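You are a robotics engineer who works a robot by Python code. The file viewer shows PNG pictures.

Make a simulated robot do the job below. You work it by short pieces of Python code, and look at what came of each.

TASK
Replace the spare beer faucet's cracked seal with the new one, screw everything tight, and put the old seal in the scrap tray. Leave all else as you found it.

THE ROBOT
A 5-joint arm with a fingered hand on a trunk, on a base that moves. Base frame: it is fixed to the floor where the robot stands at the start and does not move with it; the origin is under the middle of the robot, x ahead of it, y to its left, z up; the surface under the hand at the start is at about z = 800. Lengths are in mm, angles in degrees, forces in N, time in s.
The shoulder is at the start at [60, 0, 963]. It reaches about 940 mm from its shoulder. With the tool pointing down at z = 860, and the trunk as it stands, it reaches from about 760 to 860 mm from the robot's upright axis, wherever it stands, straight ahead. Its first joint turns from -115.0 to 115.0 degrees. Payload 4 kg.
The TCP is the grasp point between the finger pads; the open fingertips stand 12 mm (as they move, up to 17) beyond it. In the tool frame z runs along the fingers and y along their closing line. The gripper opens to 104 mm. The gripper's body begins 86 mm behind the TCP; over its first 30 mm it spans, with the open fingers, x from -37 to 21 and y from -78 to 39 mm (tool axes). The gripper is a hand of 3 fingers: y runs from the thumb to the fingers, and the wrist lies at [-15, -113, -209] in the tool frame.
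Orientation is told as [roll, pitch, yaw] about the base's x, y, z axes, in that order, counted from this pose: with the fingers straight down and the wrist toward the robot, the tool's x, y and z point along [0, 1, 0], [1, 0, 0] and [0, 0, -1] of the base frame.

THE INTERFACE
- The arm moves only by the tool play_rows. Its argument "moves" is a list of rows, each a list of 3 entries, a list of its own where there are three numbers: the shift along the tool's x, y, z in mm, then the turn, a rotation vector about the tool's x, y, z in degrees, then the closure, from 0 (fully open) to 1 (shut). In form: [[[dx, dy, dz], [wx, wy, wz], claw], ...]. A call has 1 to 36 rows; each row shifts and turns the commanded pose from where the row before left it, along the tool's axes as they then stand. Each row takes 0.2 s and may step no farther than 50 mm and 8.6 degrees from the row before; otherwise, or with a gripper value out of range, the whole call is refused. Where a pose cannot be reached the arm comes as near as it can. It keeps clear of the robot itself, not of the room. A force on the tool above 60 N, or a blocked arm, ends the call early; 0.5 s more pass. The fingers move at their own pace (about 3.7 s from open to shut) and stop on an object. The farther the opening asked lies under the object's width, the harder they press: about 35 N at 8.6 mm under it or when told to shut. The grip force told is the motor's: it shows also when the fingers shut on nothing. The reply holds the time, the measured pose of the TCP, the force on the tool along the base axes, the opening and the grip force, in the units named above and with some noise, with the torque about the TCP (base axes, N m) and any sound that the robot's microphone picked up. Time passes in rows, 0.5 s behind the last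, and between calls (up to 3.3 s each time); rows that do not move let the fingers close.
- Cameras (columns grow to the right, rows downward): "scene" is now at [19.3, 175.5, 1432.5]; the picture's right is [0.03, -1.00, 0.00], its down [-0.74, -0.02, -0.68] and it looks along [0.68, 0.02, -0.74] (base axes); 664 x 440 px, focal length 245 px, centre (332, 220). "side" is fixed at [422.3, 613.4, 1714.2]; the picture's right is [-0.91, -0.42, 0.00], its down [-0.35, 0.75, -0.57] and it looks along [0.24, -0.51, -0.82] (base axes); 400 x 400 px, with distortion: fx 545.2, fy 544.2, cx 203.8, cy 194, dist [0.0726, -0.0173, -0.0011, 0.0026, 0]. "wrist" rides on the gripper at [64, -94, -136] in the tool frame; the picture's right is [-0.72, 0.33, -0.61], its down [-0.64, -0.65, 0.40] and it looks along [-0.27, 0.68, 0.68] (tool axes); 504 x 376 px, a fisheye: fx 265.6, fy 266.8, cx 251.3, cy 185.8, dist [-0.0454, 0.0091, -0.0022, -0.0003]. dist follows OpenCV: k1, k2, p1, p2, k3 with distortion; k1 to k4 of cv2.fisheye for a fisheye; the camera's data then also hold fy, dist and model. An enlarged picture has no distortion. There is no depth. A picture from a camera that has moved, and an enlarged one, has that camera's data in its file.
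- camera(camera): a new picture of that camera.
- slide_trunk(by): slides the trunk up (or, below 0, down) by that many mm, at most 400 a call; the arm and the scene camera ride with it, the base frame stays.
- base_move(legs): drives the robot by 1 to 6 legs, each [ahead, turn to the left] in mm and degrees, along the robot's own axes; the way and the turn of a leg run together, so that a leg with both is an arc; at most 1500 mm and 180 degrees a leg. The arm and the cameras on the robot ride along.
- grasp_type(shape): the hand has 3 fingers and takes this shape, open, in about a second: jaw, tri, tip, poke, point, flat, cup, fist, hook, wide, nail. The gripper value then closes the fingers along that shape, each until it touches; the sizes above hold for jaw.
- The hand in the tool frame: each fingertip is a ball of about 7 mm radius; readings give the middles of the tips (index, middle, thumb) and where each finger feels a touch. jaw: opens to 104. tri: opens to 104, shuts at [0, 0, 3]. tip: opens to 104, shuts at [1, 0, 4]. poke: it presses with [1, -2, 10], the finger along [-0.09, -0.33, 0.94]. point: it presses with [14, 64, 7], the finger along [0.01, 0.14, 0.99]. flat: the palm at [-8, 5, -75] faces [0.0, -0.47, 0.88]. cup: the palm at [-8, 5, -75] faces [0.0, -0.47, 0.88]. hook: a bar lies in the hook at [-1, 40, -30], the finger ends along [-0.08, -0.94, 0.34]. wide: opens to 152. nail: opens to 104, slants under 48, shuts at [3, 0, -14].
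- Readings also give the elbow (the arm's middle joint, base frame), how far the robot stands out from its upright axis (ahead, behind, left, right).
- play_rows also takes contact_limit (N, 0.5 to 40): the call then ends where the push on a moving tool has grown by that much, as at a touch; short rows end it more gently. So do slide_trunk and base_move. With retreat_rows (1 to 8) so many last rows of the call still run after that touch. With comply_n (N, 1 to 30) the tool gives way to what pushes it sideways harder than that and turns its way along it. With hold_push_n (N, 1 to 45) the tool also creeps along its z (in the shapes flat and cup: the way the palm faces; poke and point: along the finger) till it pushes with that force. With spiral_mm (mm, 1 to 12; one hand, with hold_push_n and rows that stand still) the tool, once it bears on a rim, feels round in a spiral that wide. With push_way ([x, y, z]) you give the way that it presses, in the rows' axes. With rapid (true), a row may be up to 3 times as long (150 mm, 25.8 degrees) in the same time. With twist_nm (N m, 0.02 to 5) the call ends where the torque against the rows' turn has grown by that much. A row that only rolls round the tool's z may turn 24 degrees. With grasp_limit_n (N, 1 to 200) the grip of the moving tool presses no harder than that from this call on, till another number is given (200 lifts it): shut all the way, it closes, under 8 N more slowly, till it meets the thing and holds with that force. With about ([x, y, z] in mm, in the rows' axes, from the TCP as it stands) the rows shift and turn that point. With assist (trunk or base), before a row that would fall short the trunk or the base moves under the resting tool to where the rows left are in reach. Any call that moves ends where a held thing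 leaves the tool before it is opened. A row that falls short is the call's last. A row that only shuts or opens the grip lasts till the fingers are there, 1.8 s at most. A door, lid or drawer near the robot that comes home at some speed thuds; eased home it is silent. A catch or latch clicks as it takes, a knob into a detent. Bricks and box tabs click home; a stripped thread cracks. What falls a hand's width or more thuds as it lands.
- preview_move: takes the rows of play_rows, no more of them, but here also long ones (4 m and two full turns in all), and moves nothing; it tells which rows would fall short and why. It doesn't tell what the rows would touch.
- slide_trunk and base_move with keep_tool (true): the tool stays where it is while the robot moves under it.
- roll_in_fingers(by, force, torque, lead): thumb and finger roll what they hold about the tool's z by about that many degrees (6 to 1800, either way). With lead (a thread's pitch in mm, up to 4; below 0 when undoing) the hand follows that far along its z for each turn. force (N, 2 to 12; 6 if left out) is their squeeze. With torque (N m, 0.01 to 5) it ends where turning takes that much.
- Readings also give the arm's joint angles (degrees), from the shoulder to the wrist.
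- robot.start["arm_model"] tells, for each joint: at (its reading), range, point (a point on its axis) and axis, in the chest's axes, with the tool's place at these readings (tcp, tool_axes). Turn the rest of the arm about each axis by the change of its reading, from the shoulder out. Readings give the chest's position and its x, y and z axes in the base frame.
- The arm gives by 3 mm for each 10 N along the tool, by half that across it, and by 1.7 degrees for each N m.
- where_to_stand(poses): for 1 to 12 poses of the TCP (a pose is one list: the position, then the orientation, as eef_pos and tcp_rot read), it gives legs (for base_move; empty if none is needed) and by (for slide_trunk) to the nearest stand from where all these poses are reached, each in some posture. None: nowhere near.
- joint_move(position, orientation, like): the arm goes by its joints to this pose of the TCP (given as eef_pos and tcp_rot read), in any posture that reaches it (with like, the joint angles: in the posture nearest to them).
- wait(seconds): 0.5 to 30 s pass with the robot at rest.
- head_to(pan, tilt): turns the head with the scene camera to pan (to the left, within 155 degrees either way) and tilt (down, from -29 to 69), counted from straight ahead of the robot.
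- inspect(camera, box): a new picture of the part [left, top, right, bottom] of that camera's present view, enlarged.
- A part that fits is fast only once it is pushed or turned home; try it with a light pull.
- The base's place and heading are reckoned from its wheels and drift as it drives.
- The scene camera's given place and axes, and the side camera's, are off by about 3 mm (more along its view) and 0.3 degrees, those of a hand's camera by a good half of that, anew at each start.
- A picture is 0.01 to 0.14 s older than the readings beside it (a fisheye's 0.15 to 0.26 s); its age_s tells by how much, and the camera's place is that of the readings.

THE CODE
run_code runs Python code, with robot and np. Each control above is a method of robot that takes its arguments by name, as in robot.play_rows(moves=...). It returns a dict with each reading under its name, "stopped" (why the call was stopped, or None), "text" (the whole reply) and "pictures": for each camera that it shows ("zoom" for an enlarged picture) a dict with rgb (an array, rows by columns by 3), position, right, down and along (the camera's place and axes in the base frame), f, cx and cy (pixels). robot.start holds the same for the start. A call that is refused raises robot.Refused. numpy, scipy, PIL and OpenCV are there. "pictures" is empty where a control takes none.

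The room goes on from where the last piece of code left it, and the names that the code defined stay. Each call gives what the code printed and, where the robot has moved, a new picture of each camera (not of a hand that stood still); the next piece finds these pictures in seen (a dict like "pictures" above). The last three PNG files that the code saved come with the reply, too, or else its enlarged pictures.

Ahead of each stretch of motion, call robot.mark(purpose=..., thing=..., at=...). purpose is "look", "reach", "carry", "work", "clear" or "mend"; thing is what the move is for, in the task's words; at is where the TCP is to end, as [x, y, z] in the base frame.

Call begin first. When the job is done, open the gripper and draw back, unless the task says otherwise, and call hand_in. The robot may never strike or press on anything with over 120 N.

Request:
begin()

```text
The code runs in /workdir/runs/start0.
time: 0.0
eef_pos: [563.3, 23.1, 1203.0]
tcp_rot: [0.5, 0.0, 0.4]
ft_force: [-0.5, 0.1, 0.6]
wrist_torque: [0.0, -0.03, -0.02]
grip_width: 103.5
finger_force: 0.0
shape: jaw
fingertips: [[6.1, 58.0, 2.7], [-11.2, 59.2, 4.5], [-0.3, -58.9, 1.6]]
joint angles: [-1.0, 2.4, 0.0, 75.5, 0.0, 65.1, 0.8]
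elbow: [110.8, 0.4, 1300.4]
trunk travel left (down, up): [-476.0, 514.0]
robot x, y, heading: [0.6, 2.2, 0.3]
stands out: [640.0, 286.0, 326.0, 326.0]
chest position: [0.1, 0.0, 963.0]
chest axes: [[1.0, 0.0, 0.0], [0.0, 1.0, -0.0001], [0.0, 0.0001, 1.0]]
head pan, tilt: [1.9, 47.4]
at 0 s; pictures: scene, wrist, side
```

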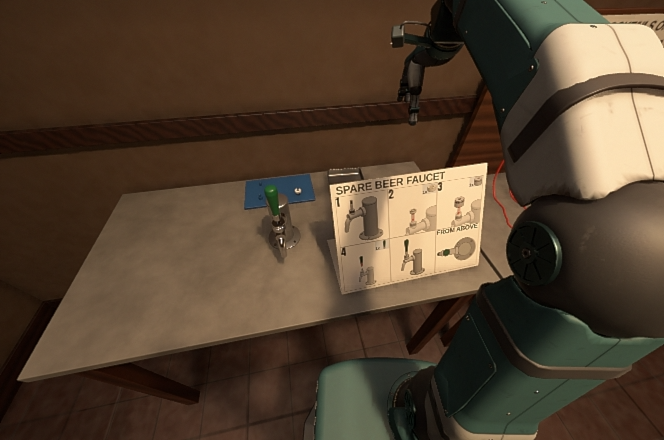

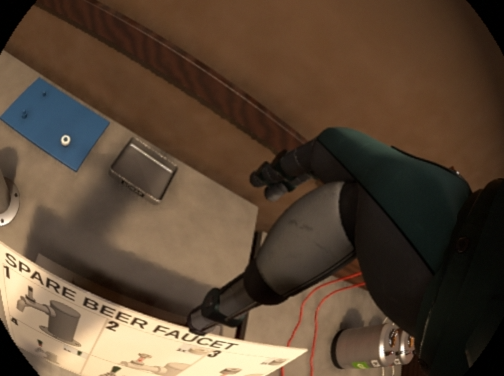

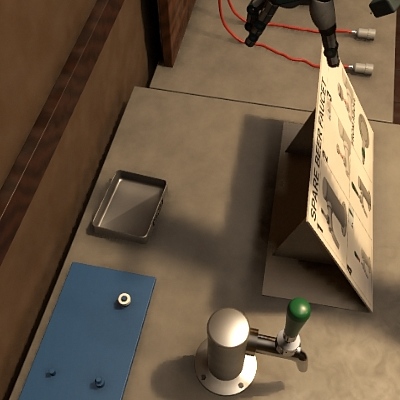

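```python
from PIL import Image
import json
print(robot.start.keys())
print(robot.start['arm_model'])
def save(p,name,scale=1):
    im=Image.fromarray(p['rgb']) if isinstance(p,dict) else Image.fromarray(p)
    if scale!=1: im=im.resize((int(im.width*scale),int(im.height*scale)),Image.LANCZOS)
    im.save(name)
r=robot.inspect(camera='scene',box=[325,155,495,300])
print(r['text']); p=r['pictures']['zoom']; print(p['rgb'].shape,{k:v for k,v in p.items() if k!='rgb'})
save(p,'a.png')
r=robot.inspect(camera='scene',box=[235,165,335,270]); save(r['pictures']['zoom'],'b.png')
r=robot.inspect(camera='side',box=[180,280,330,400]); save(r['pictures']['zoom'],'c.png')
```

```text
dict_keys(['stopped', 'text', 'time', 'eef_pos', 'tcp_rot', 'ft_force', 'wrist_torque', 'grip_width', 'finger_force', 'shape', 'fingertips', 'joint angles', 'elbow', 'trunk travel left (down, up)', 'robot x, y, heading', 'stands out', 'chest position', 'chest axes', 'head pan, tilt', 'pictures', 'arm_model'])
{'at': [-1.0, 2.4, 0.0, 75.48, 0.0, 65.12, 0.82], 'range': [[-112.0, 112.0], [-18.0, 155.0], [0.0, 0.0], [2.0, 147.0], [0.0, 0.0], [-115.0, 115.0], [-172.0, 172.0]], 'point': [[60.0, -0.1, -99.9], [60.0, -0.1, 0.1], [64.2, 0.0, 101.8], [111.5, 0.8, 337.6], [214.6, 2.6, 397.9], [450.4, 6.7, 448.6], [492.5, 7.5, 392.7]], 'axis': [[0.0, 0.0001, -1.0], [-0.0175, 0.9998, 0.0001], [0.0, 0.0, 0.0], [-0.0175, 0.9998, 0.0001], [0.0, 0.0, 0.0], [-0.0175, 0.9998, 0.0001], [0.6017, 0.0106, -0.7986]], 'slides': [False, False, False, False, False, False, False], 'tcp': [563.7, 24.3, 239.5], 'tool_axes': [[-0.0061, 0.9999, 0.0087], [1.0, 0.0061, -0.0001], [-0.0001, 0.0087, -1.0]]}
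3.03 times; it has an f, cx and cy of its own
(440, 664, 3) {'position': array([  19.3,  175.5, 1432.5]), 'right': array([ 3.280e-02, -9.995e-01,  1.000e-04]), 'down': array([-0.736 , -0.0242, -0.6765]), 'along': array([ 0.6762,  0.0221, -0.7364]), 'f': 742.6, 'cx': 95.3, 'cy': 197.2, 'age_s': 0.105}
at 0 s; pictures: a.png, b.png, c.png
```

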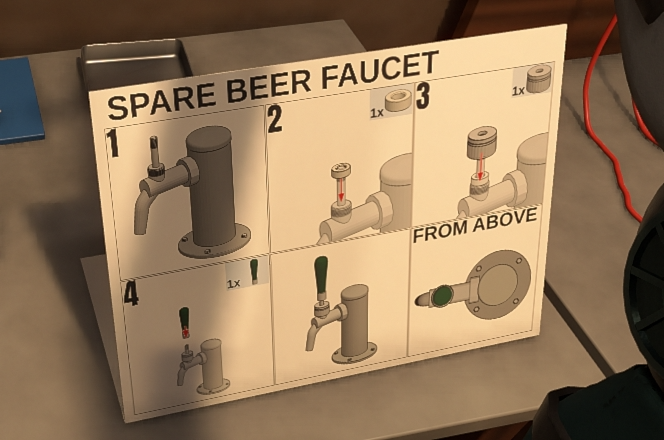

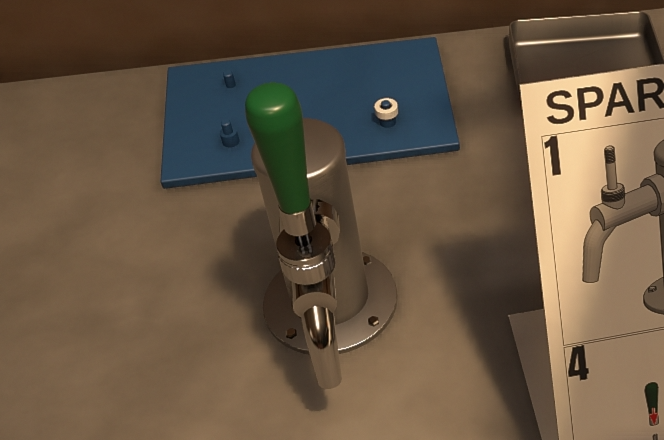

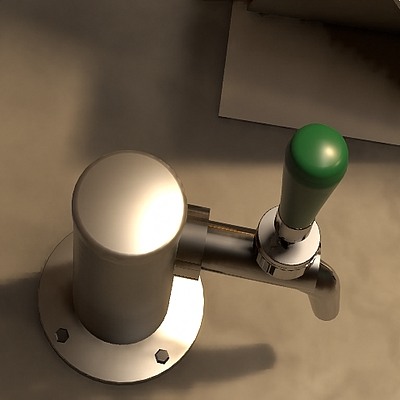

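```python
for n,b in zip('abc',[[332,188,392,248],[385,178,445,238],[428,172,488,232]]):
    r=robot.inspect(camera='scene',box=b); print(r['text']); save(r['pictures']['zoom'],n+'.png',1.5)
```

```text
7.33 times; it has an f, cx and cy of its own
7.33 times; it has an f, cx and cy of its own
7.33 times; it has an f, cx and cy of its own
at 0 s; pictures: a.png, b.png, c.png
```

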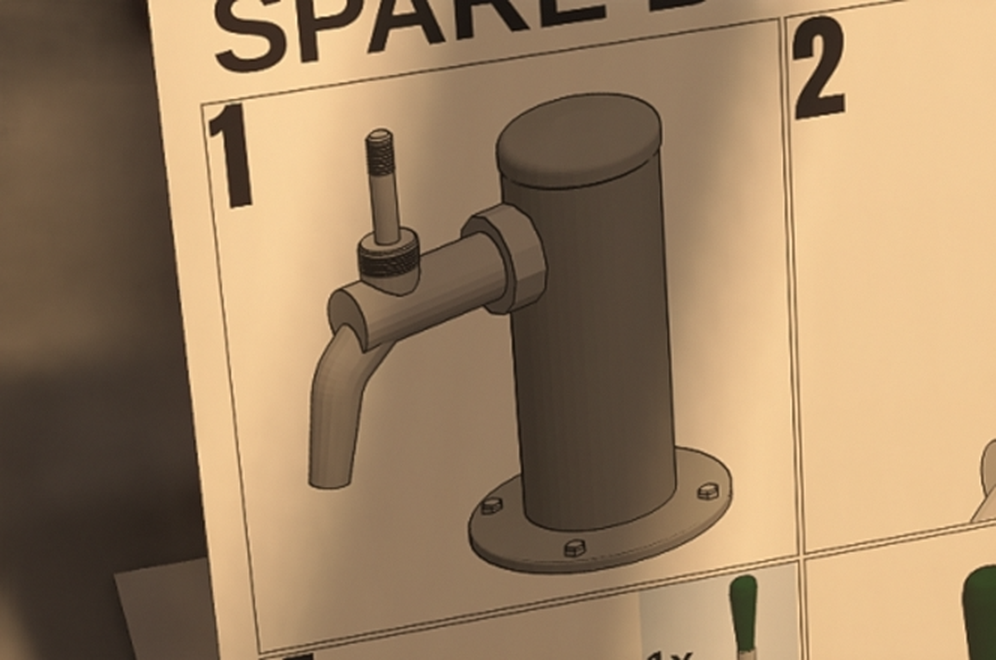

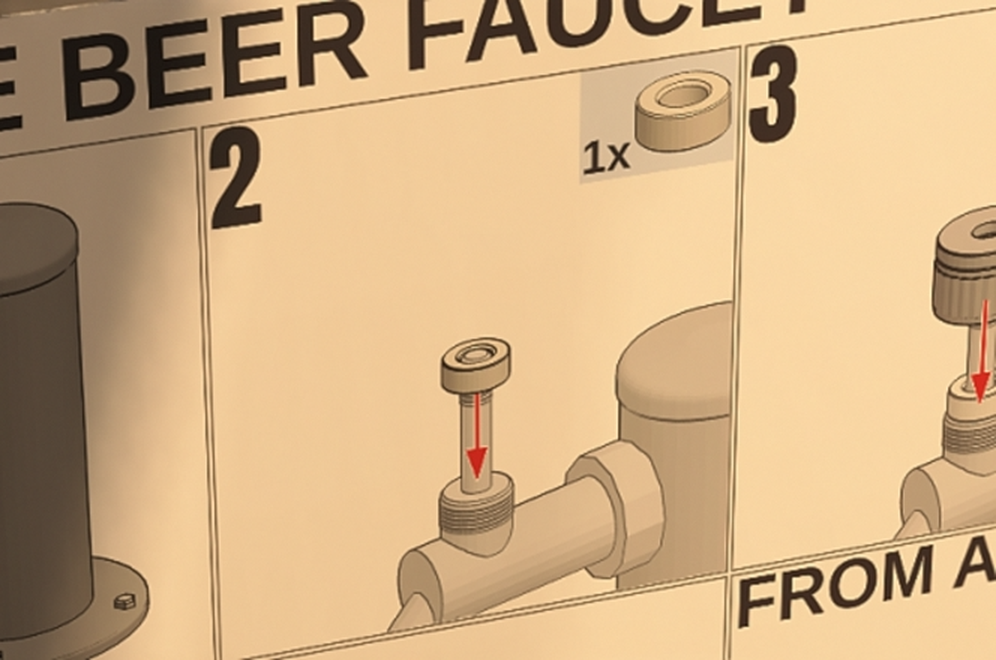

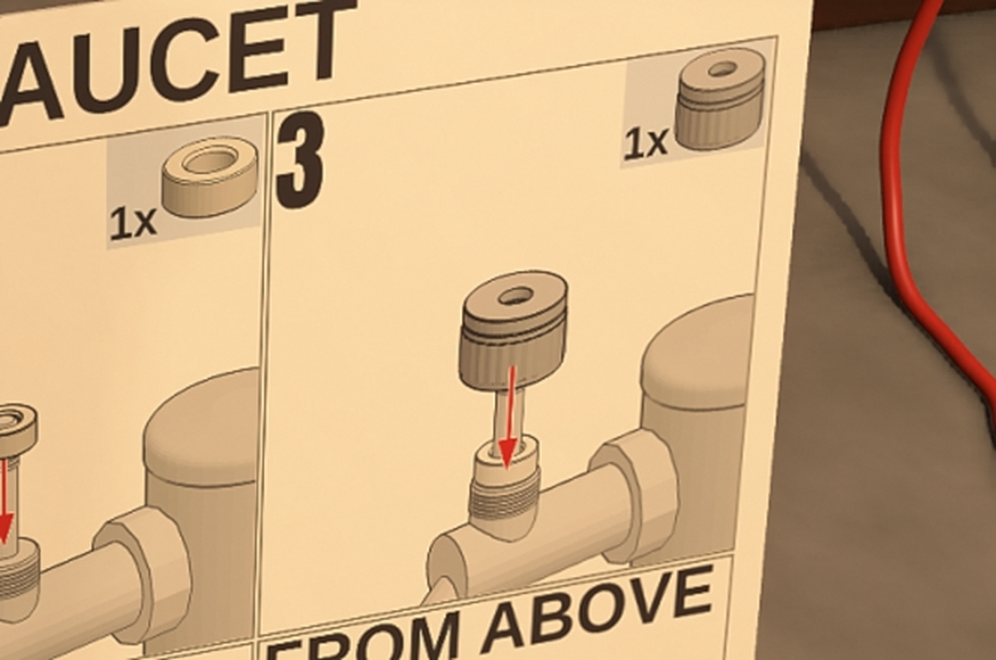

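```python
r=robot.inspect(camera='scene',box=[335,235,440,295]); print(r['text']); save(r['pictures']['zoom'],'a.png',1.5)
r=robot.inspect(camera='side',box=[30,280,150,400]); print(r['text']); save(r['pictures']['zoom'],'b.png',2)
r=robot.inspect(camera='side',box=[255,292,325,378]); print(r['text']); save(r['pictures']['zoom'],'c.png',2)
```

```text
6.32 times; it has an f, cx and cy of its own
3.35 times; it has an f, cx and cy of its own
4.69 times; it has an f, cx and cy of its own
at 0 s; pictures: a.png, b.png, c.png
```

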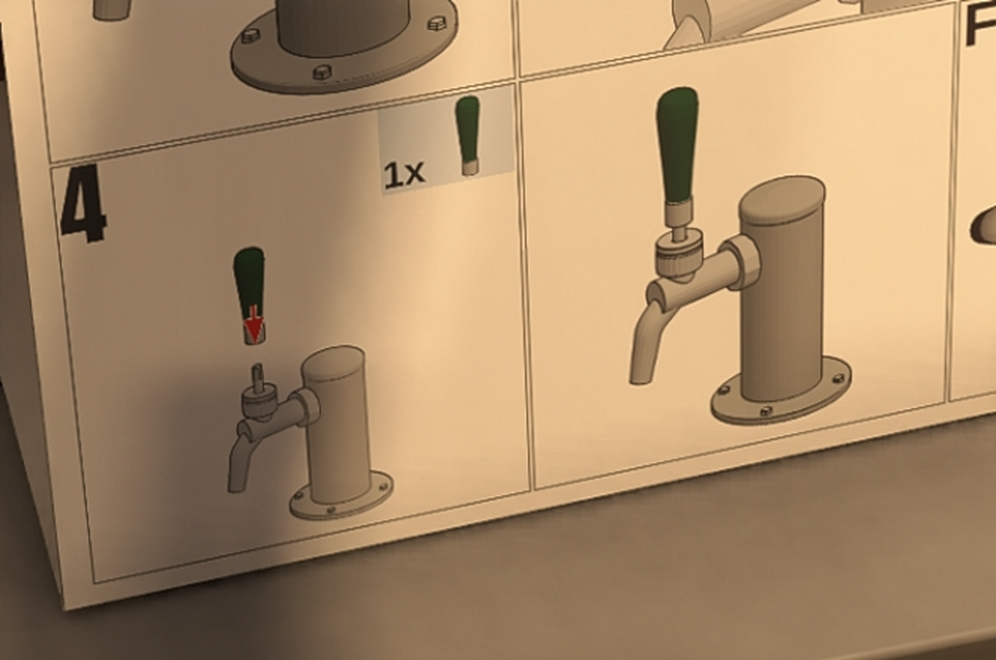

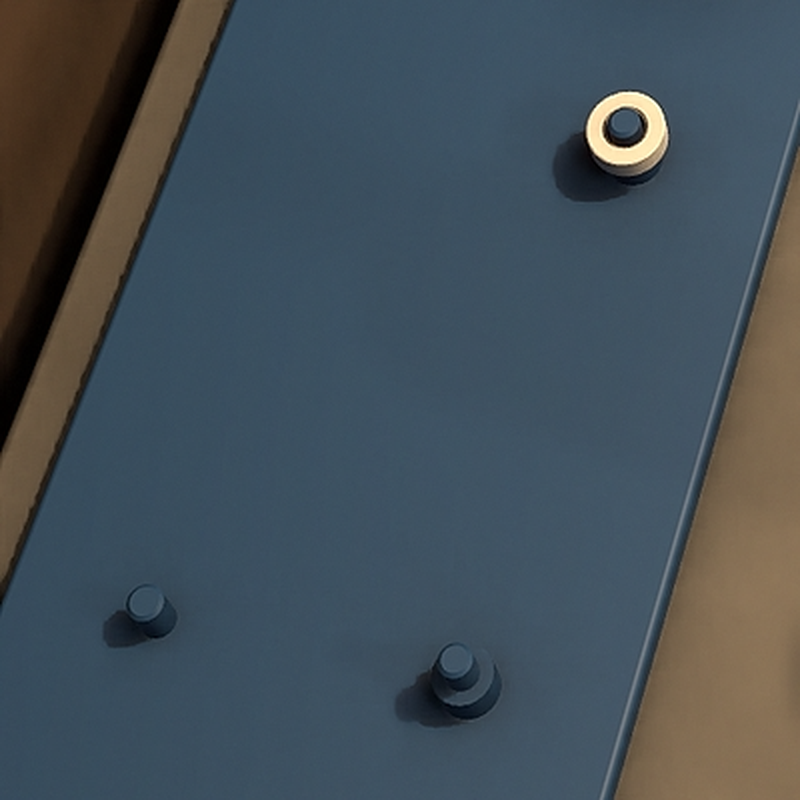

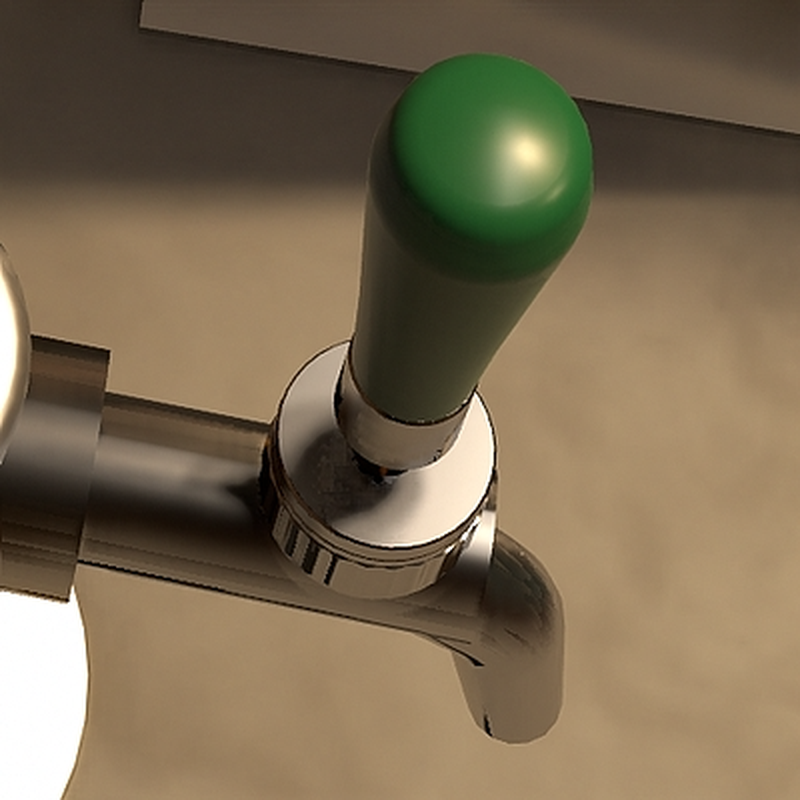

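```python
import cv2
from scipy.spatial.transform import Rotation as Rot
def ray(p,u,v):
    if 'dist' in p and p.get('dist') is not None:
        K=np.array([[p['f'],0,p['cx']],[0,p.get('fy',p['f']),p['cy']],[0,0,1.]])
        d=np.array(p['dist'],float)
        pt=np.array([[[u,v]]],float)
        xy=(cv2.fisheye.undistortPoints(pt,K,d) if len(d)==4 else cv2.undistortPoints(pt,K,d))[0,0]
    else:
        xy=[(u-p['cx'])/p['f'],(v-p['cy'])/p['f']]
    d=np.array(p['right'])*xy[0]+np.array(p['down'])*xy[1]+np.array(p['along'])
    return np.array(p['position'],float),d/np.linalg.norm(d)
def proj(p,X):
    X=np.atleast_2d(np.array(X,float))-np.array(p['position'])
    c=np.stack([X@np.array(p['right']),X@np.array(p['down']),X@np.array(p['along'])],1)
    if 'dist' in p and p.get('dist') is not None:
        K=np.array([[p['f'],0,p['cx']],[0,p.get('fy',p['f']),p['cy']],[0,0,1.]])
        d=np.array(p['dist'],float)
        f=cv2.fisheye.projectPoints if len(d)==4 else cv2.projectPoints
        return f(c.reshape(-1,1,3),np.zeros(3),np.zeros(3),K,d)[0].reshape(-1,2)
    return np.stack([p['cx']+p['f']*c[:,0]/c[:,2],p['cy']+p['f']*c[:,1]/c[:,2]],1)
def tri(*rays):
    A=np.zeros((3,3));b=np.zeros(3)
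    for o,d in rays:
        M=np.eye(3)-np.outer(d,d);A+=M;b+=M@o
    X=np.linalg.solve(A,b)
    return X,[float(np.linalg.norm(np.cross(X-o,d))) for o,d in rays]
def onz(r,z):
    o,d=r; return o+d*(z-o[2])/d[2]
def zoom(cam,u,v,k=6):
    W,H={'scene':(664,440),'side':(400,400),'wrist':(504,376)}[cam]
    w,h=W/k/2,H/k/2
    u=min(max(u,w),W-w);v=min(max(v,h),H-h)
    return robot.inspect(camera=cam,box=[int(round(u-w)),int(round(v-h)),int(round(u+w)),int(round(v+h))])['pictures']['zoom']
Z={}
Z['sc_f']=zoom('scene',280,220,5.5)
Z['sc_m']=zoom('scene',280,192,6)
Z['si_f']=zoom('side',292,333,5)
for n,k in zip('abc',Z): save(Z[k],n+'.png',2); print({a:b for a,b in Z[k].items() if a!='rgb'})
print({a:b for a,b in robot.start['pictures']['wrist'].items() if a!='rgb'})
print({a:b for a,b in robot.start['pictures']['side'].items() if a!='rgb'})
```

```text
{'position': array([  19.3,  175.5, 1432.5]), 'right': array([ 3.280e-02, -9.995e-01,  1.000e-04]), 'down': array([-0.736 , -0.0242, -0.6765]), 'along': array([ 0.6762,  0.0221, -0.7364]), 'f': 1345.9, 'cx': 618.0, 'cy': 220.0, 'age_s': 0.105}
{'position': array([  19.3,  175.5, 1432.5]), 'right': array([ 3.280e-02, -9.995e-01,  1.000e-04]), 'down': array([-0.736 , -0.0242, -0.6765]), 'along': array([ 0.6762,  0.0221, -0.7364]), 'f': 1455.0, 'cx': 641.2, 'cy': 386.5, 'age_s': 0.105}
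{'position': array([ 422.3,  613.4, 1714.2]), 'right': array([-0.9074, -0.4202,  0.    ]), 'down': array([-0.3461,  0.7474, -0.567 ]), 'along': array([ 0.2383, -0.5145, -0.8237]), 'f': 2744.2, 'cx': -240.1, 'cy': -496.0, 'age_s': 0.11}
{'position': array([ 468.2,   87.6, 1338.6]), 'right': array([ 0.3303, -0.7228,  0.607 ]), 'down': array([-0.6487, -0.641 , -0.4104]), 'along': array([ 0.6857, -0.2582, -0.6806]), 'f': 265.6, 'cx': 251.3, 'cy': 185.8, 'fy': 266.8, 'dist': array([-0.0454,  0.0091, -0.0022, -0.0003]), 'model': 'fisheye', 'age_s': 0.206}
{'position': array([ 422.3,  613.4, 1714.2]), 'right': array([-0.9074, -0.4202,  0.    ]), 'down': array([-0.3461,  0.7474, -0.567 ]), 'along': array([ 0.2383, -0.5145, -0.8237]), 'f': 545.2, 'cx': 203.8, 'cy': 194.0, 'fy': 544.2, 'dist': array([ 0.0726, -0.0173, -0.0011,  0.0026,  0.    ]), 'model': 'radial', 'age_s': 0.11}
at 0 s; pictures: a.png, b.png, c.png
```

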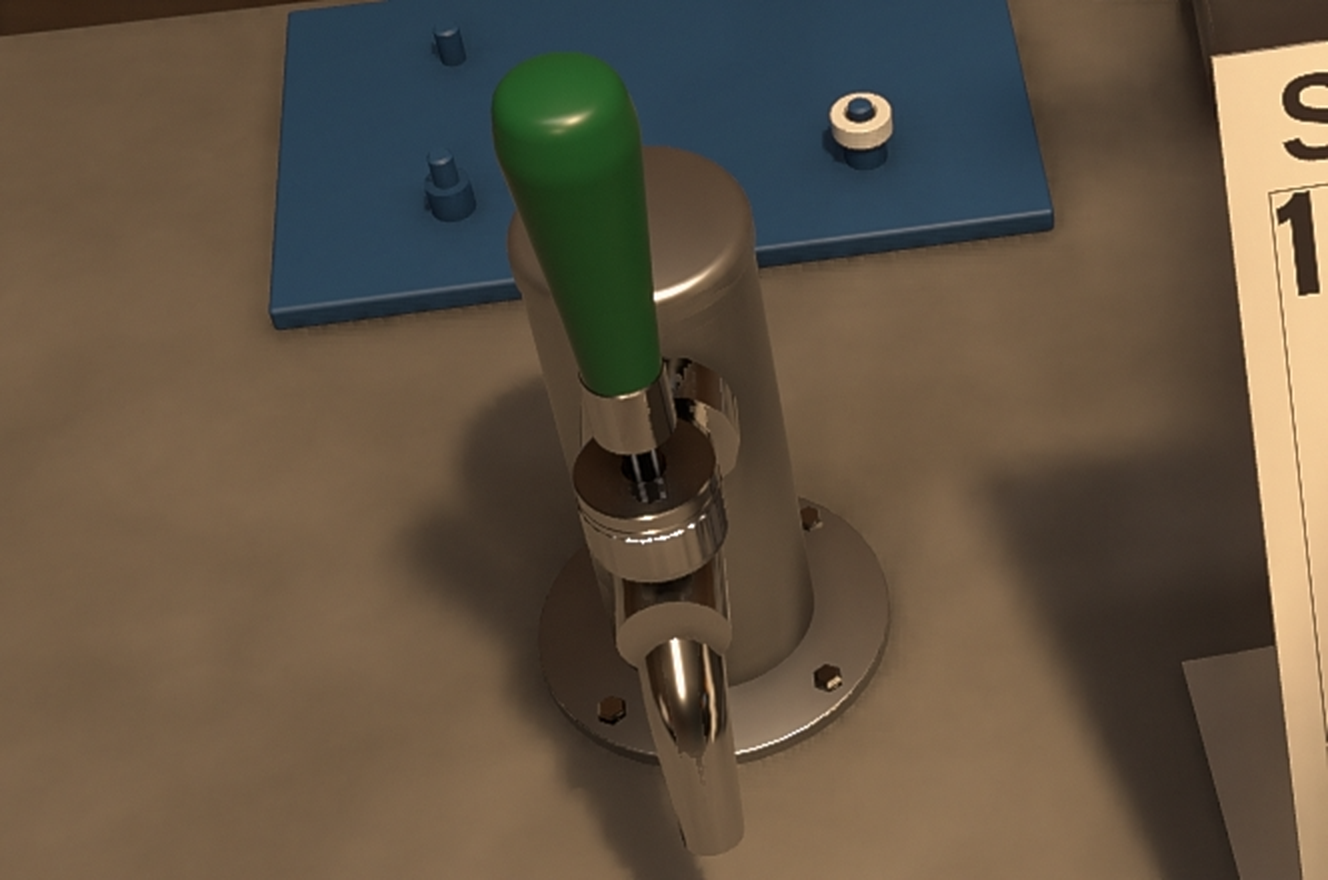

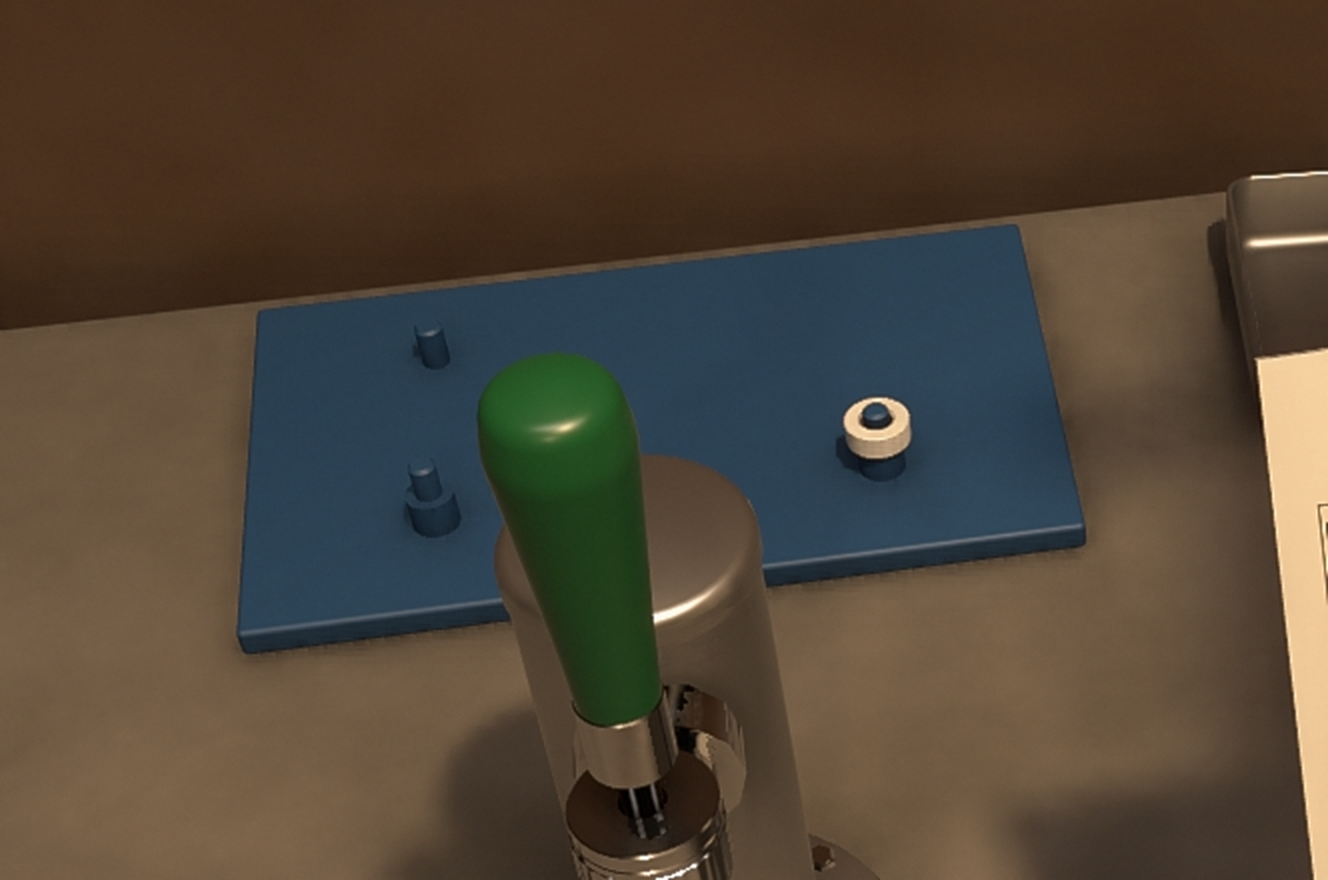

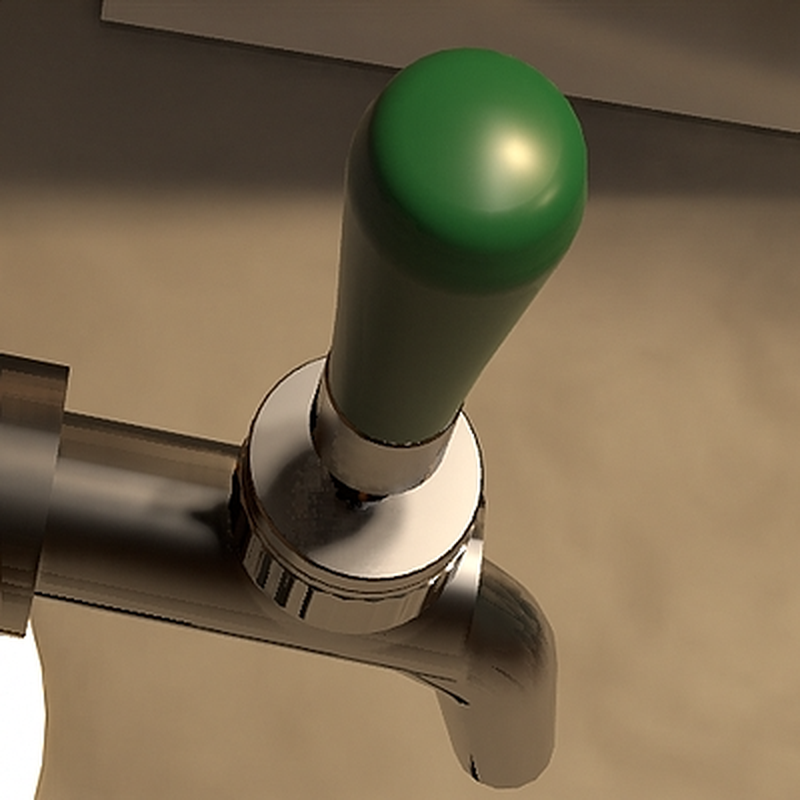

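```python
Z['si_p']=zoom('side',75,367,6)
Z['si_s']=zoom('side',128,296,6)
Z['wr_m']=robot.inspect(camera='wrist',box=[0,75,120,175])['pictures']['zoom']
Z['si_t']=zoom('side',130,208,4)
save(np.hstack([Z['si_p']['rgb'],Z['si_s']['rgb']]),'a.png',2)
save(Z['wr_m'],'b.png',2); save(Z['si_t'],'c.png',2)
```

```text
at 0 s; pictures: a.png, b.png, c.png
```

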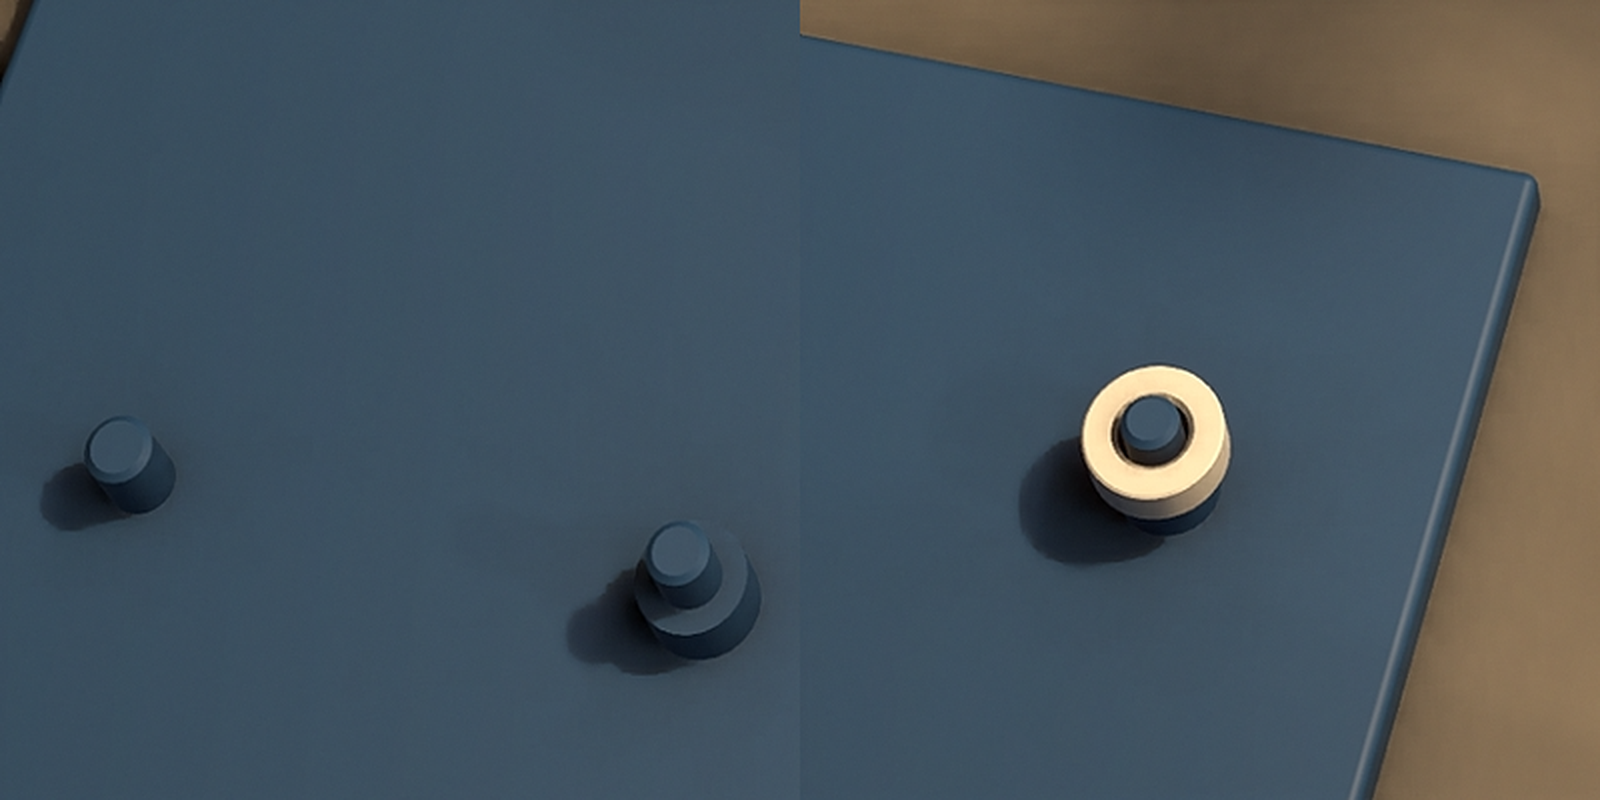

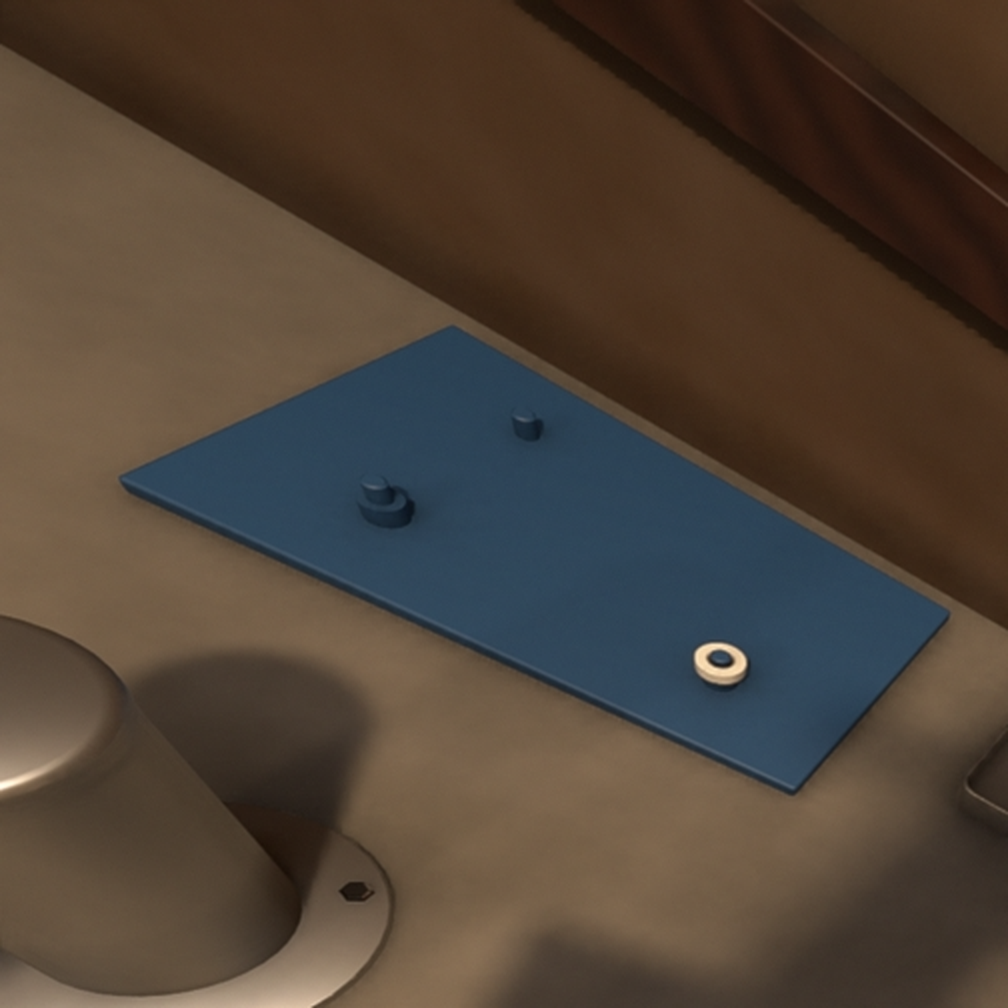

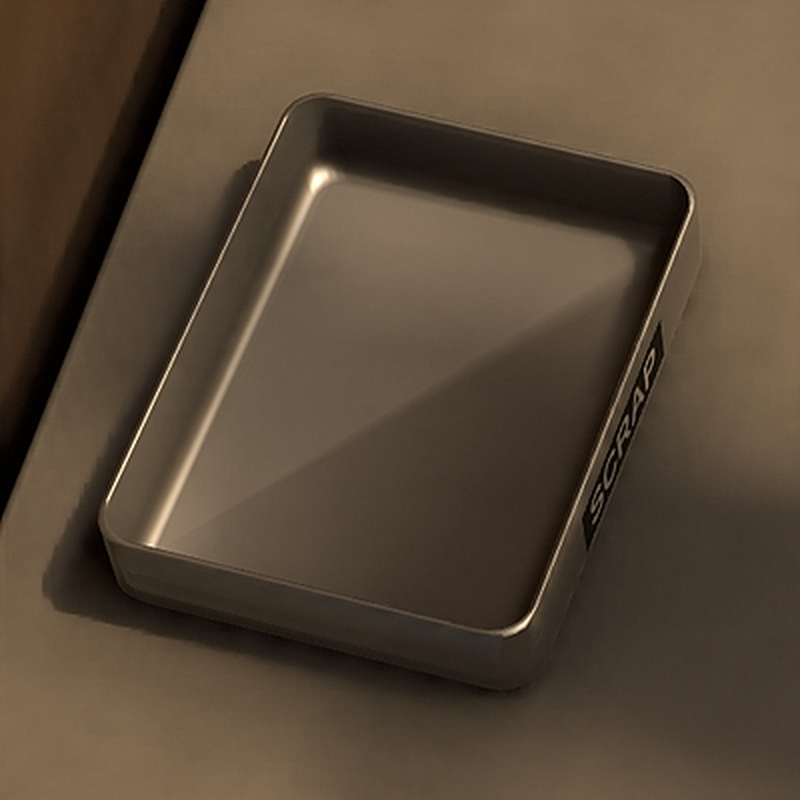

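```python
def R2(k,u,v,s=2): return ray(Z[k],u/s-0.0,v/s-0.0)
def show(n,*rs):
    X,e=tri(*rs); print(n,np.round(X,1),np.round(e,2)); return X
pts={'pegH':[('sc_m',429,328),('si_p',118,447),('wr_m',523,414)],
'pegB':[('sc_m',422,466),('si_p',678,550),('wr_m',373,482)],
'pegS':[('sc_m',876,410),('si_s',1150-800,421),('wr_m',720,657)],
'seal':[('sc_m',877,419),('si_s',1153-800,432),('wr_m',720,660)],
'matc':[('sc_m',1083,526),('si_s',1533-800,178),('wr_m',795,789)],
'bonnet':[('sc_f',644,466),('si_f',366,464)],
'htop':[('sc_f',563,103),('si_f',470,160)],
}
for n,l in pts.items():
    rs=[R2(*a) for a in l]; show(n,*rs)
    if len(rs)==3: show('   sc+si',rs[0],rs[1]); show('   sc+wr',rs[0],rs[2]); show('   si+wr',rs[1],rs[2])
S=robot.start['pictures']
show('sign top left',ray(S['scene'],329.5,184),ray(S['side'],307,222))
show('sign top right',ray(S['scene'],487,163),ray(S['side'],324,46),ray(S['wrist'],307,349))
show('sign bot left',ray(S['scene'],342,294),ray(S['side'],373,312))
for uv in [(310,95),(695,178),(520,635),(100,535)]: print('tray',onz(R2('si_t',*uv),825))
for uv in [(18,380),(480,295),(124,195),(415,162)]: print('table',onz(ray(S['scene'],*uv),800))
show('tower top',R2('sc_f',630,222),ray(S['side'],228,326))
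```

```text
pegH [755.1 474.8 831.7] [3.3  0.53 3.17]
   sc+si [752.7 475.7 836.6] [0.02 0.02]
   sc+wr [755.8 475.1 831.3] [3.22 3.22]
   si+wr [756.2 474.3 827.2] [0.09 0.09]
pegB [677.6 456.8 841. ] [3.49 0.38 3.45]
   sc+si [675.8 457.9 845.9] [0.07 0.07]
   sc+wr [677.8 456.7 841. ] [3.46 3.46]
   si+wr [678.3 456.1 836.2] [0.31 0.31]
pegS [708.4 321.7 841.1] [3.48 0.23 3.65]
   sc+si [706.9 323.6 845.5] [0.24 0.24]
   sc+wr [707.6 321.3 842.1] [3.55 3.55]
   si+wr [709.5 320.4 835.8] [0.63 0.63]
seal [708.5 321.9 837.6] [3.32 0.2  3.41]
   sc+si [706.8 323.7 841.9] [0.24 0.24]
   sc+wr [708.1 321.6 838.2] [3.36 3.36]
   si+wr [709.5 320.6 832.7] [0.45 0.45]
matc [684.1 256.1 817.4] [3.51 0.3  3.5 ]
   sc+si [682.2 258.5 821.8] [0.5 0.5]
   sc+wr [684.4 256.1 817.2] [3.5 3.5]
   si+wr [685.2 254.2 812.1] [0.11 0.11]
bonnet [427.2 324.3 974.8] [0.15 0.15]
htop [ 428.3  324.  1081.3] [0.53 0.53]
sign top left [ 459.7  196.1 1074.3] [0.57 0.57]
sign top right [ 558.5 -195.7 1066.1] [ 8.42 19.36 11.06]
sign bot left [314.4 158.3 822.7] [0.36 0.36]
tray [862.04227869  76.58300652 825.        ]
tray [760.84598963  58.59738981 825.        ]
tray [737.82108891 194.07056929 825.        ]
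tray [841.74816584 211.95589226 825.        ]
table [101.31897674 867.00409527 800.        ]
table [ 334.62050459 -219.83514507  800.        ]
table [ 705.01020471 1003.99297601  800.        ]
table [ 965.57688668 -166.19839129  800.        ]
tower top [510.2 342.6 973.9] [0.83 0.83]
at 0 s; pictures: none, as the robot has not moved
```

```python
AM=robot.start['arm_model']
def fk(q):
    T=np.eye(4); pts=[]
    for i in range(7):
        a=np.array(AM['axis'][i]);p=np.array(AM['point'][i])
        pts.append((T@np.r_[p,1])[:3])
        if np.linalg.norm(a)<.5: continue
        R=Rot.from_rotvec(a/np.linalg.norm(a)*np.radians(q[i]-AM['at'][i])).as_matrix()
        M=np.eye(4);M[:3,:3]=R;M[:3,3]=p-R@p;T=T@M
    return (T@np.r_[AM['tcp'],1])[:3],T[:3,:3]@np.array(AM['tool_axes']).T,pts
R0=np.array([[0,1,0],[1,0,0],[0,0,-1.]]).T
def Rof(rpy): return Rot.from_euler('xyz',rpy,degrees=True).as_matrix()@R0
def rpyof(R): return Rot.from_matrix(R@R0.T).as_euler('xyz',degrees=True)
print(Rof(robot.start['tcp_rot']).T.round(4))
p,R,pp=fk([0,2.4,0,75.48,0,65.12,0]); print(p,rpyof(R))
def yawfor(P,sh):
    d=np.array(P[:2])-sh; r=np.linalg.norm(d)
    return np.degrees(np.arctan2(d[1],d[0])-np.arcsin(15/r))
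sh=np.array([60.,0])
P=[[427,324,1070],[427,324,950],[755,475,900],[677,457,835],[708,322,835],[790,160,835]]
for a in P: print(a,robot.where_to_stand(poses=[a+[0,0,yawfor(a,sh)]])['text'])
print(robot.where_to_stand(poses=[a+[0,0,yawfor(a,sh)] for a in P])['text'])
save(robot.inspect(camera='scene',box=[250,260,600,440])['pictures']['zoom'],'a.png',1.5)
save(robot.inspect(camera='scene',box=[370,0,500,140])['pictures']['zoom'],'b.png',1.5)
save(robot.inspect(camera='side',box=[230,0,400,120])['pictures']['zoom'],'c.png',2)
```

```text
[[-7.000e-03  9.999e-01  8.700e-03]
 [ 1.000e+00  7.000e-03  0.000e+00]
 [-1.000e-04  8.700e-03 -1.000e+00]]
[563.87501739  15.00143804 239.36741435] [0.00501471 0.00144676 0.00438833]
[427, 324, 1070] legs: []
by: 0.0
[427, 324, 950] legs: []
by: 0.0
[755, 475, 900] legs: [[0.0, 26.6], [167.7, 0.0], [0.0, -11.6]]
by: 100.0
[677, 457, 835] legs: [[0.0, 45.0], [106.1, 0.0], [0.0, -60.0]]
by: 100.0
[708, 322, 835] legs: [[0.0, 26.6], [167.7, 0.0], [0.0, -26.6]]
by: 100.0
[790, 160, 835] legs: [[75.0, 0.0]]
by: 100.0
legs: None
by: None
at 0 s; pictures: scene, wrist, side, a.png, b.png, c.png
```

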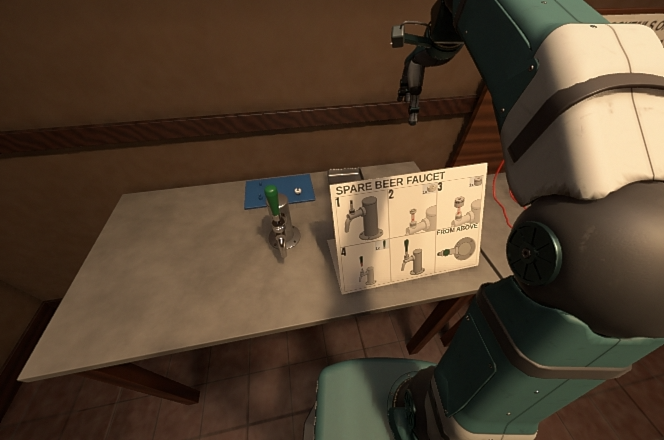

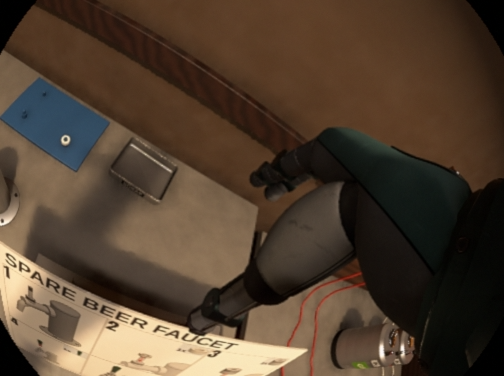

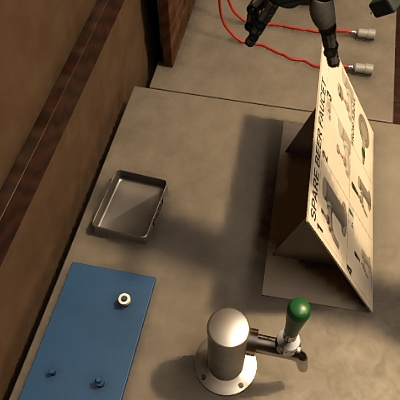

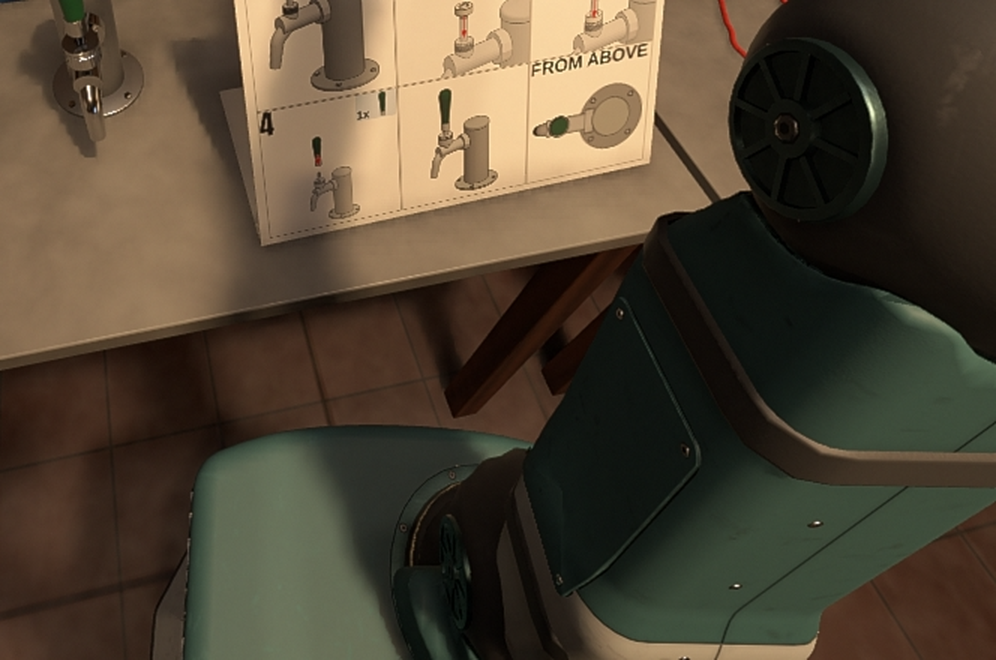

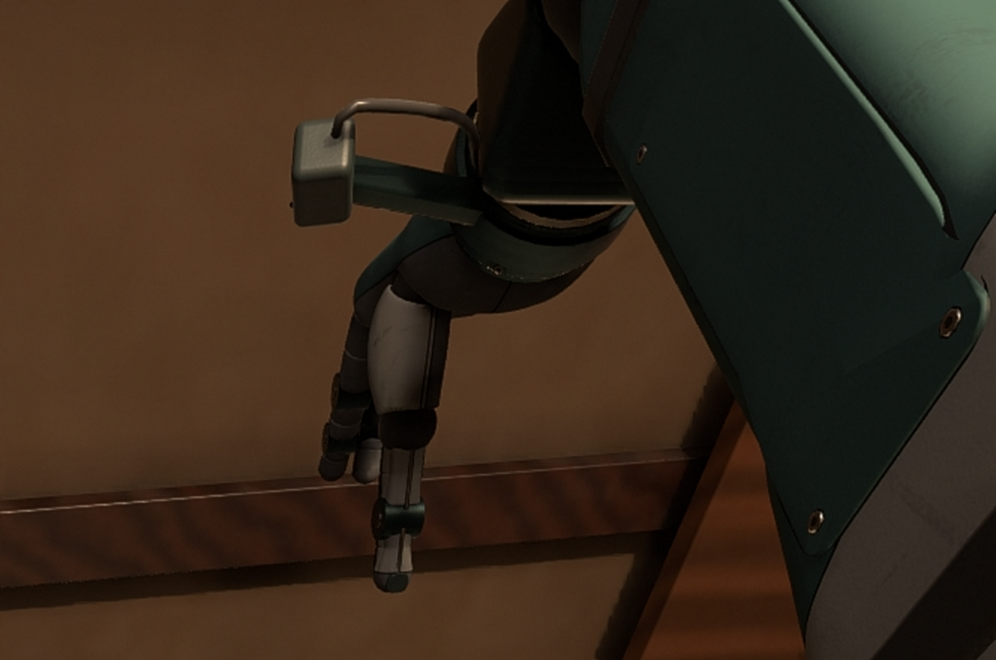

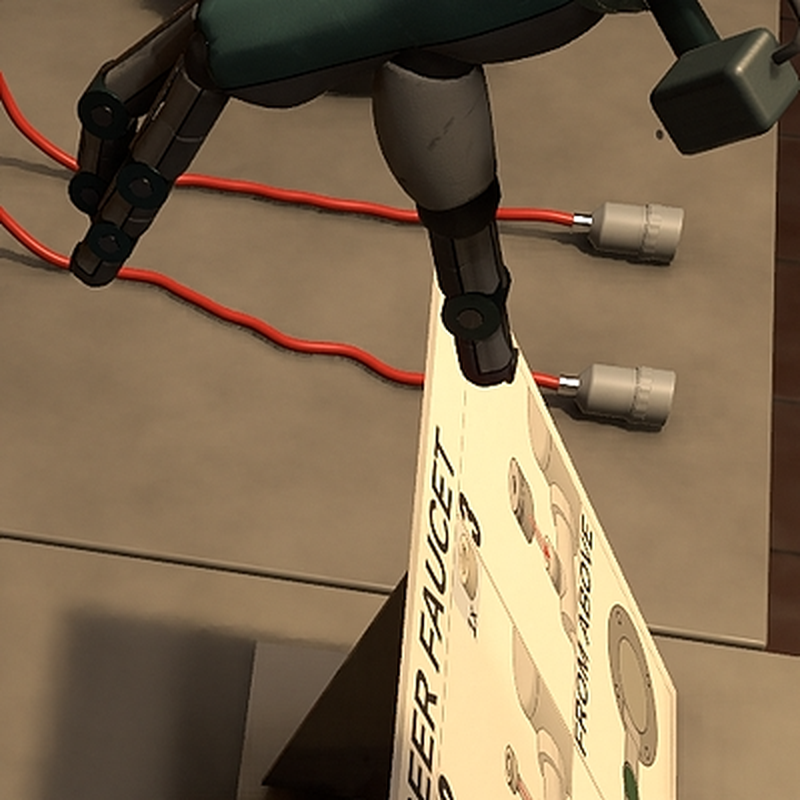

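```python
sc=S['scene']
print('leg foot',onz(ray(sc,411,372),0), onz(ray(sc,195,404),0))
p=robot.inspect(camera='scene',box=[250,260,600,440])['pictures']['zoom']
print('leg foot',onz(ray(p,453/1.5,417/1.5),0),onz(ray(p,472/1.5,413/1.5),0),onz(ray(p,447/1.5,388/1.5),0))
for z in (863,840,820,800,300):
    print(z,'ring',onz(ray(p,392/1.5,560/1.5),z).round(),onz(ray(p,460/1.5,463/1.5),z).round(),'front',onz(ray(p,530/1.5,443/1.5),z).round(),onz(ray(p,350/1.5,425/1.5),z).round(),onz(ray(p,215/1.5,455/1.5),z).round(),onz(ray(p,188/1.5,600/1.5),z).round(),onz(ray(p,153/1.5,620/1.5),z).round())
last=robot.start
def state(r):
    return np.array(r['eef_pos'],float),Rof(r['tcp_rot'])
def prev(P,yaw):
    p,R=state(last); Rt=Rof([0,0,yaw])
    row=[list(R.T@(np.array(P)-p)),list(Rot.from_matrix(R.T@Rt).as_rotvec(degrees=True)),0]
    return robot.preview_move(moves=[row])['text']
for a in P+[[500,15,860],[600,15,860],[700,15,860],[800,15,860],[850,15,900]]: print(a,prev(a,yawfor(a,sh)))
print(robot.where_to_stand(poses=[[1200,15,900,0,0,0]])['text'])
print(robot.where_to_stand(poses=[[1000,15,900,0,0,0]])['text'])
print(robot.where_to_stand(poses=[[900,15,900,0,0,0]])['text'])
```

```text
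leg foot [ 303.68379447 -215.40718972    0.        ] [139.41772729 823.78054412   0.        ]
leg foot [ 383.18582584 -220.47953909    0.        ] [ 3.91110214e+02 -2.57060101e+02  2.27373675e-13] [ 432.94377484 -218.04994152    0.        ]
863 ring [ 78.  73. 863.] [135.  18. 863.] front [149. -34. 863.] [156.  94. 863.] [134. 192. 863.] [ 53. 205. 863.] [ 42. 227. 863.]
840 ring [ 80.  69. 840.] [139.  12. 840.] front [154. -43. 840.] [162.  91. 840.] [138. 193. 840.] [ 54. 207. 840.] [ 43. 229. 840.]
820 ring [ 82.  66. 820.] [143.   7. 820.] front [159. -50. 820.] [167.  88. 820.] [142. 194. 820.] [ 55. 208. 820.] [ 44. 230. 820.]
800 ring [ 84.  62. 800.] [147.   1. 800.] front [163. -58. 800.] [171.  85. 800.] [146. 194. 800.] [ 57. 209. 800.] [ 45. 232. 800.]
300 ring [135. -28. 300.] [ 248. -137.  300.] front [ 277. -242.  300.] [291.  14. 300.] [247. 209. 300.] [ 86. 235. 300.] [ 65. 277. 300.]
[427, 324, 1070] every row is in reach
fingertips at the last pose, as now bent (base frame): [[469.0, 367.0, 1067.0], [480.0, 355.0, 1066.0], [382.0, 288.0, 1068.0]]
[427, 324, 950] every row is in reach
fingertips at the last pose, as now bent (base frame): [[468.0, 367.0, 947.0], [480.0, 355.0, 946.0], [382.0, 288.0, 948.0]]
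[755, 475, 900] would fall short: row 1 (row 1: the arm can't take that pose from this posture; short by 423.0 mm and 24.0 degrees; no clear posture reaches the last pose from here; it does with the tool turned by [16.0, -25.0, 0.0] degrees about the base axes; with assist the robot looks for a place from which the rows are in reach)
fingertips at the last pose, as now bent (base frame): [[801.0, 513.0, 897.0], [811.0, 499.0, 896.0], [707.0, 444.0, 898.0]]
[677, 457, 835] every row is in reach
fingertips at the last pose, as now bent (base frame): [[722.0, 497.0, 832.0], [732.0, 483.0, 831.0], [630.0, 424.0, 833.0]]
[708, 322, 835] every row is in reach
fingertips at the last pose, as now bent (base frame): [[759.0, 353.0, 832.0], [767.0, 338.0, 831.0], [655.0, 298.0, 833.0]]
[790, 160, 835] every row is in reach
fingertips at the last pose, as now bent (base frame): [[846.0, 178.0, 832.0], [851.0, 162.0, 831.0], [733.0, 150.0, 833.0]]
[500, 15, 860] every row is in reach
fingertips at the last pose, as now bent (base frame): [[558.0, 22.0, 857.0], [559.0, 5.0, 856.0], [441.0, 16.0, 858.0]]
[600, 15, 860] every row is in reach
fingertips at the last pose, as now bent (base frame): [[658.0, 22.0, 857.0], [659.0, 5.0, 856.0], [541.0, 16.0, 858.0]]
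[700, 15, 860] every row is in reach
fingertips at the last pose, as now bent (base frame): [[758.0, 22.0, 857.0], [759.0, 5.0, 856.0], [641.0, 16.0, 858.0]]
[800, 15, 860] every row is in reach
fingertips at the last pose, as now bent (base frame): [[858.0, 22.0, 857.0], [859.0, 5.0, 856.0], [741.0, 16.0, 858.0]]
[850, 15, 900] every row is in reach
fingertips at the last pose, as now bent (base frame): [[908.0, 22.0, 897.0], [909.0, 5.0, 896.0], [791.0, 16.0, 898.0]]
legs: None
by: None
legs: None
by: None
legs: [[150.0, 0.0]]
by: 100.0
at 0 s; pictures: scene, wrist, side, 029_zoom.png
```

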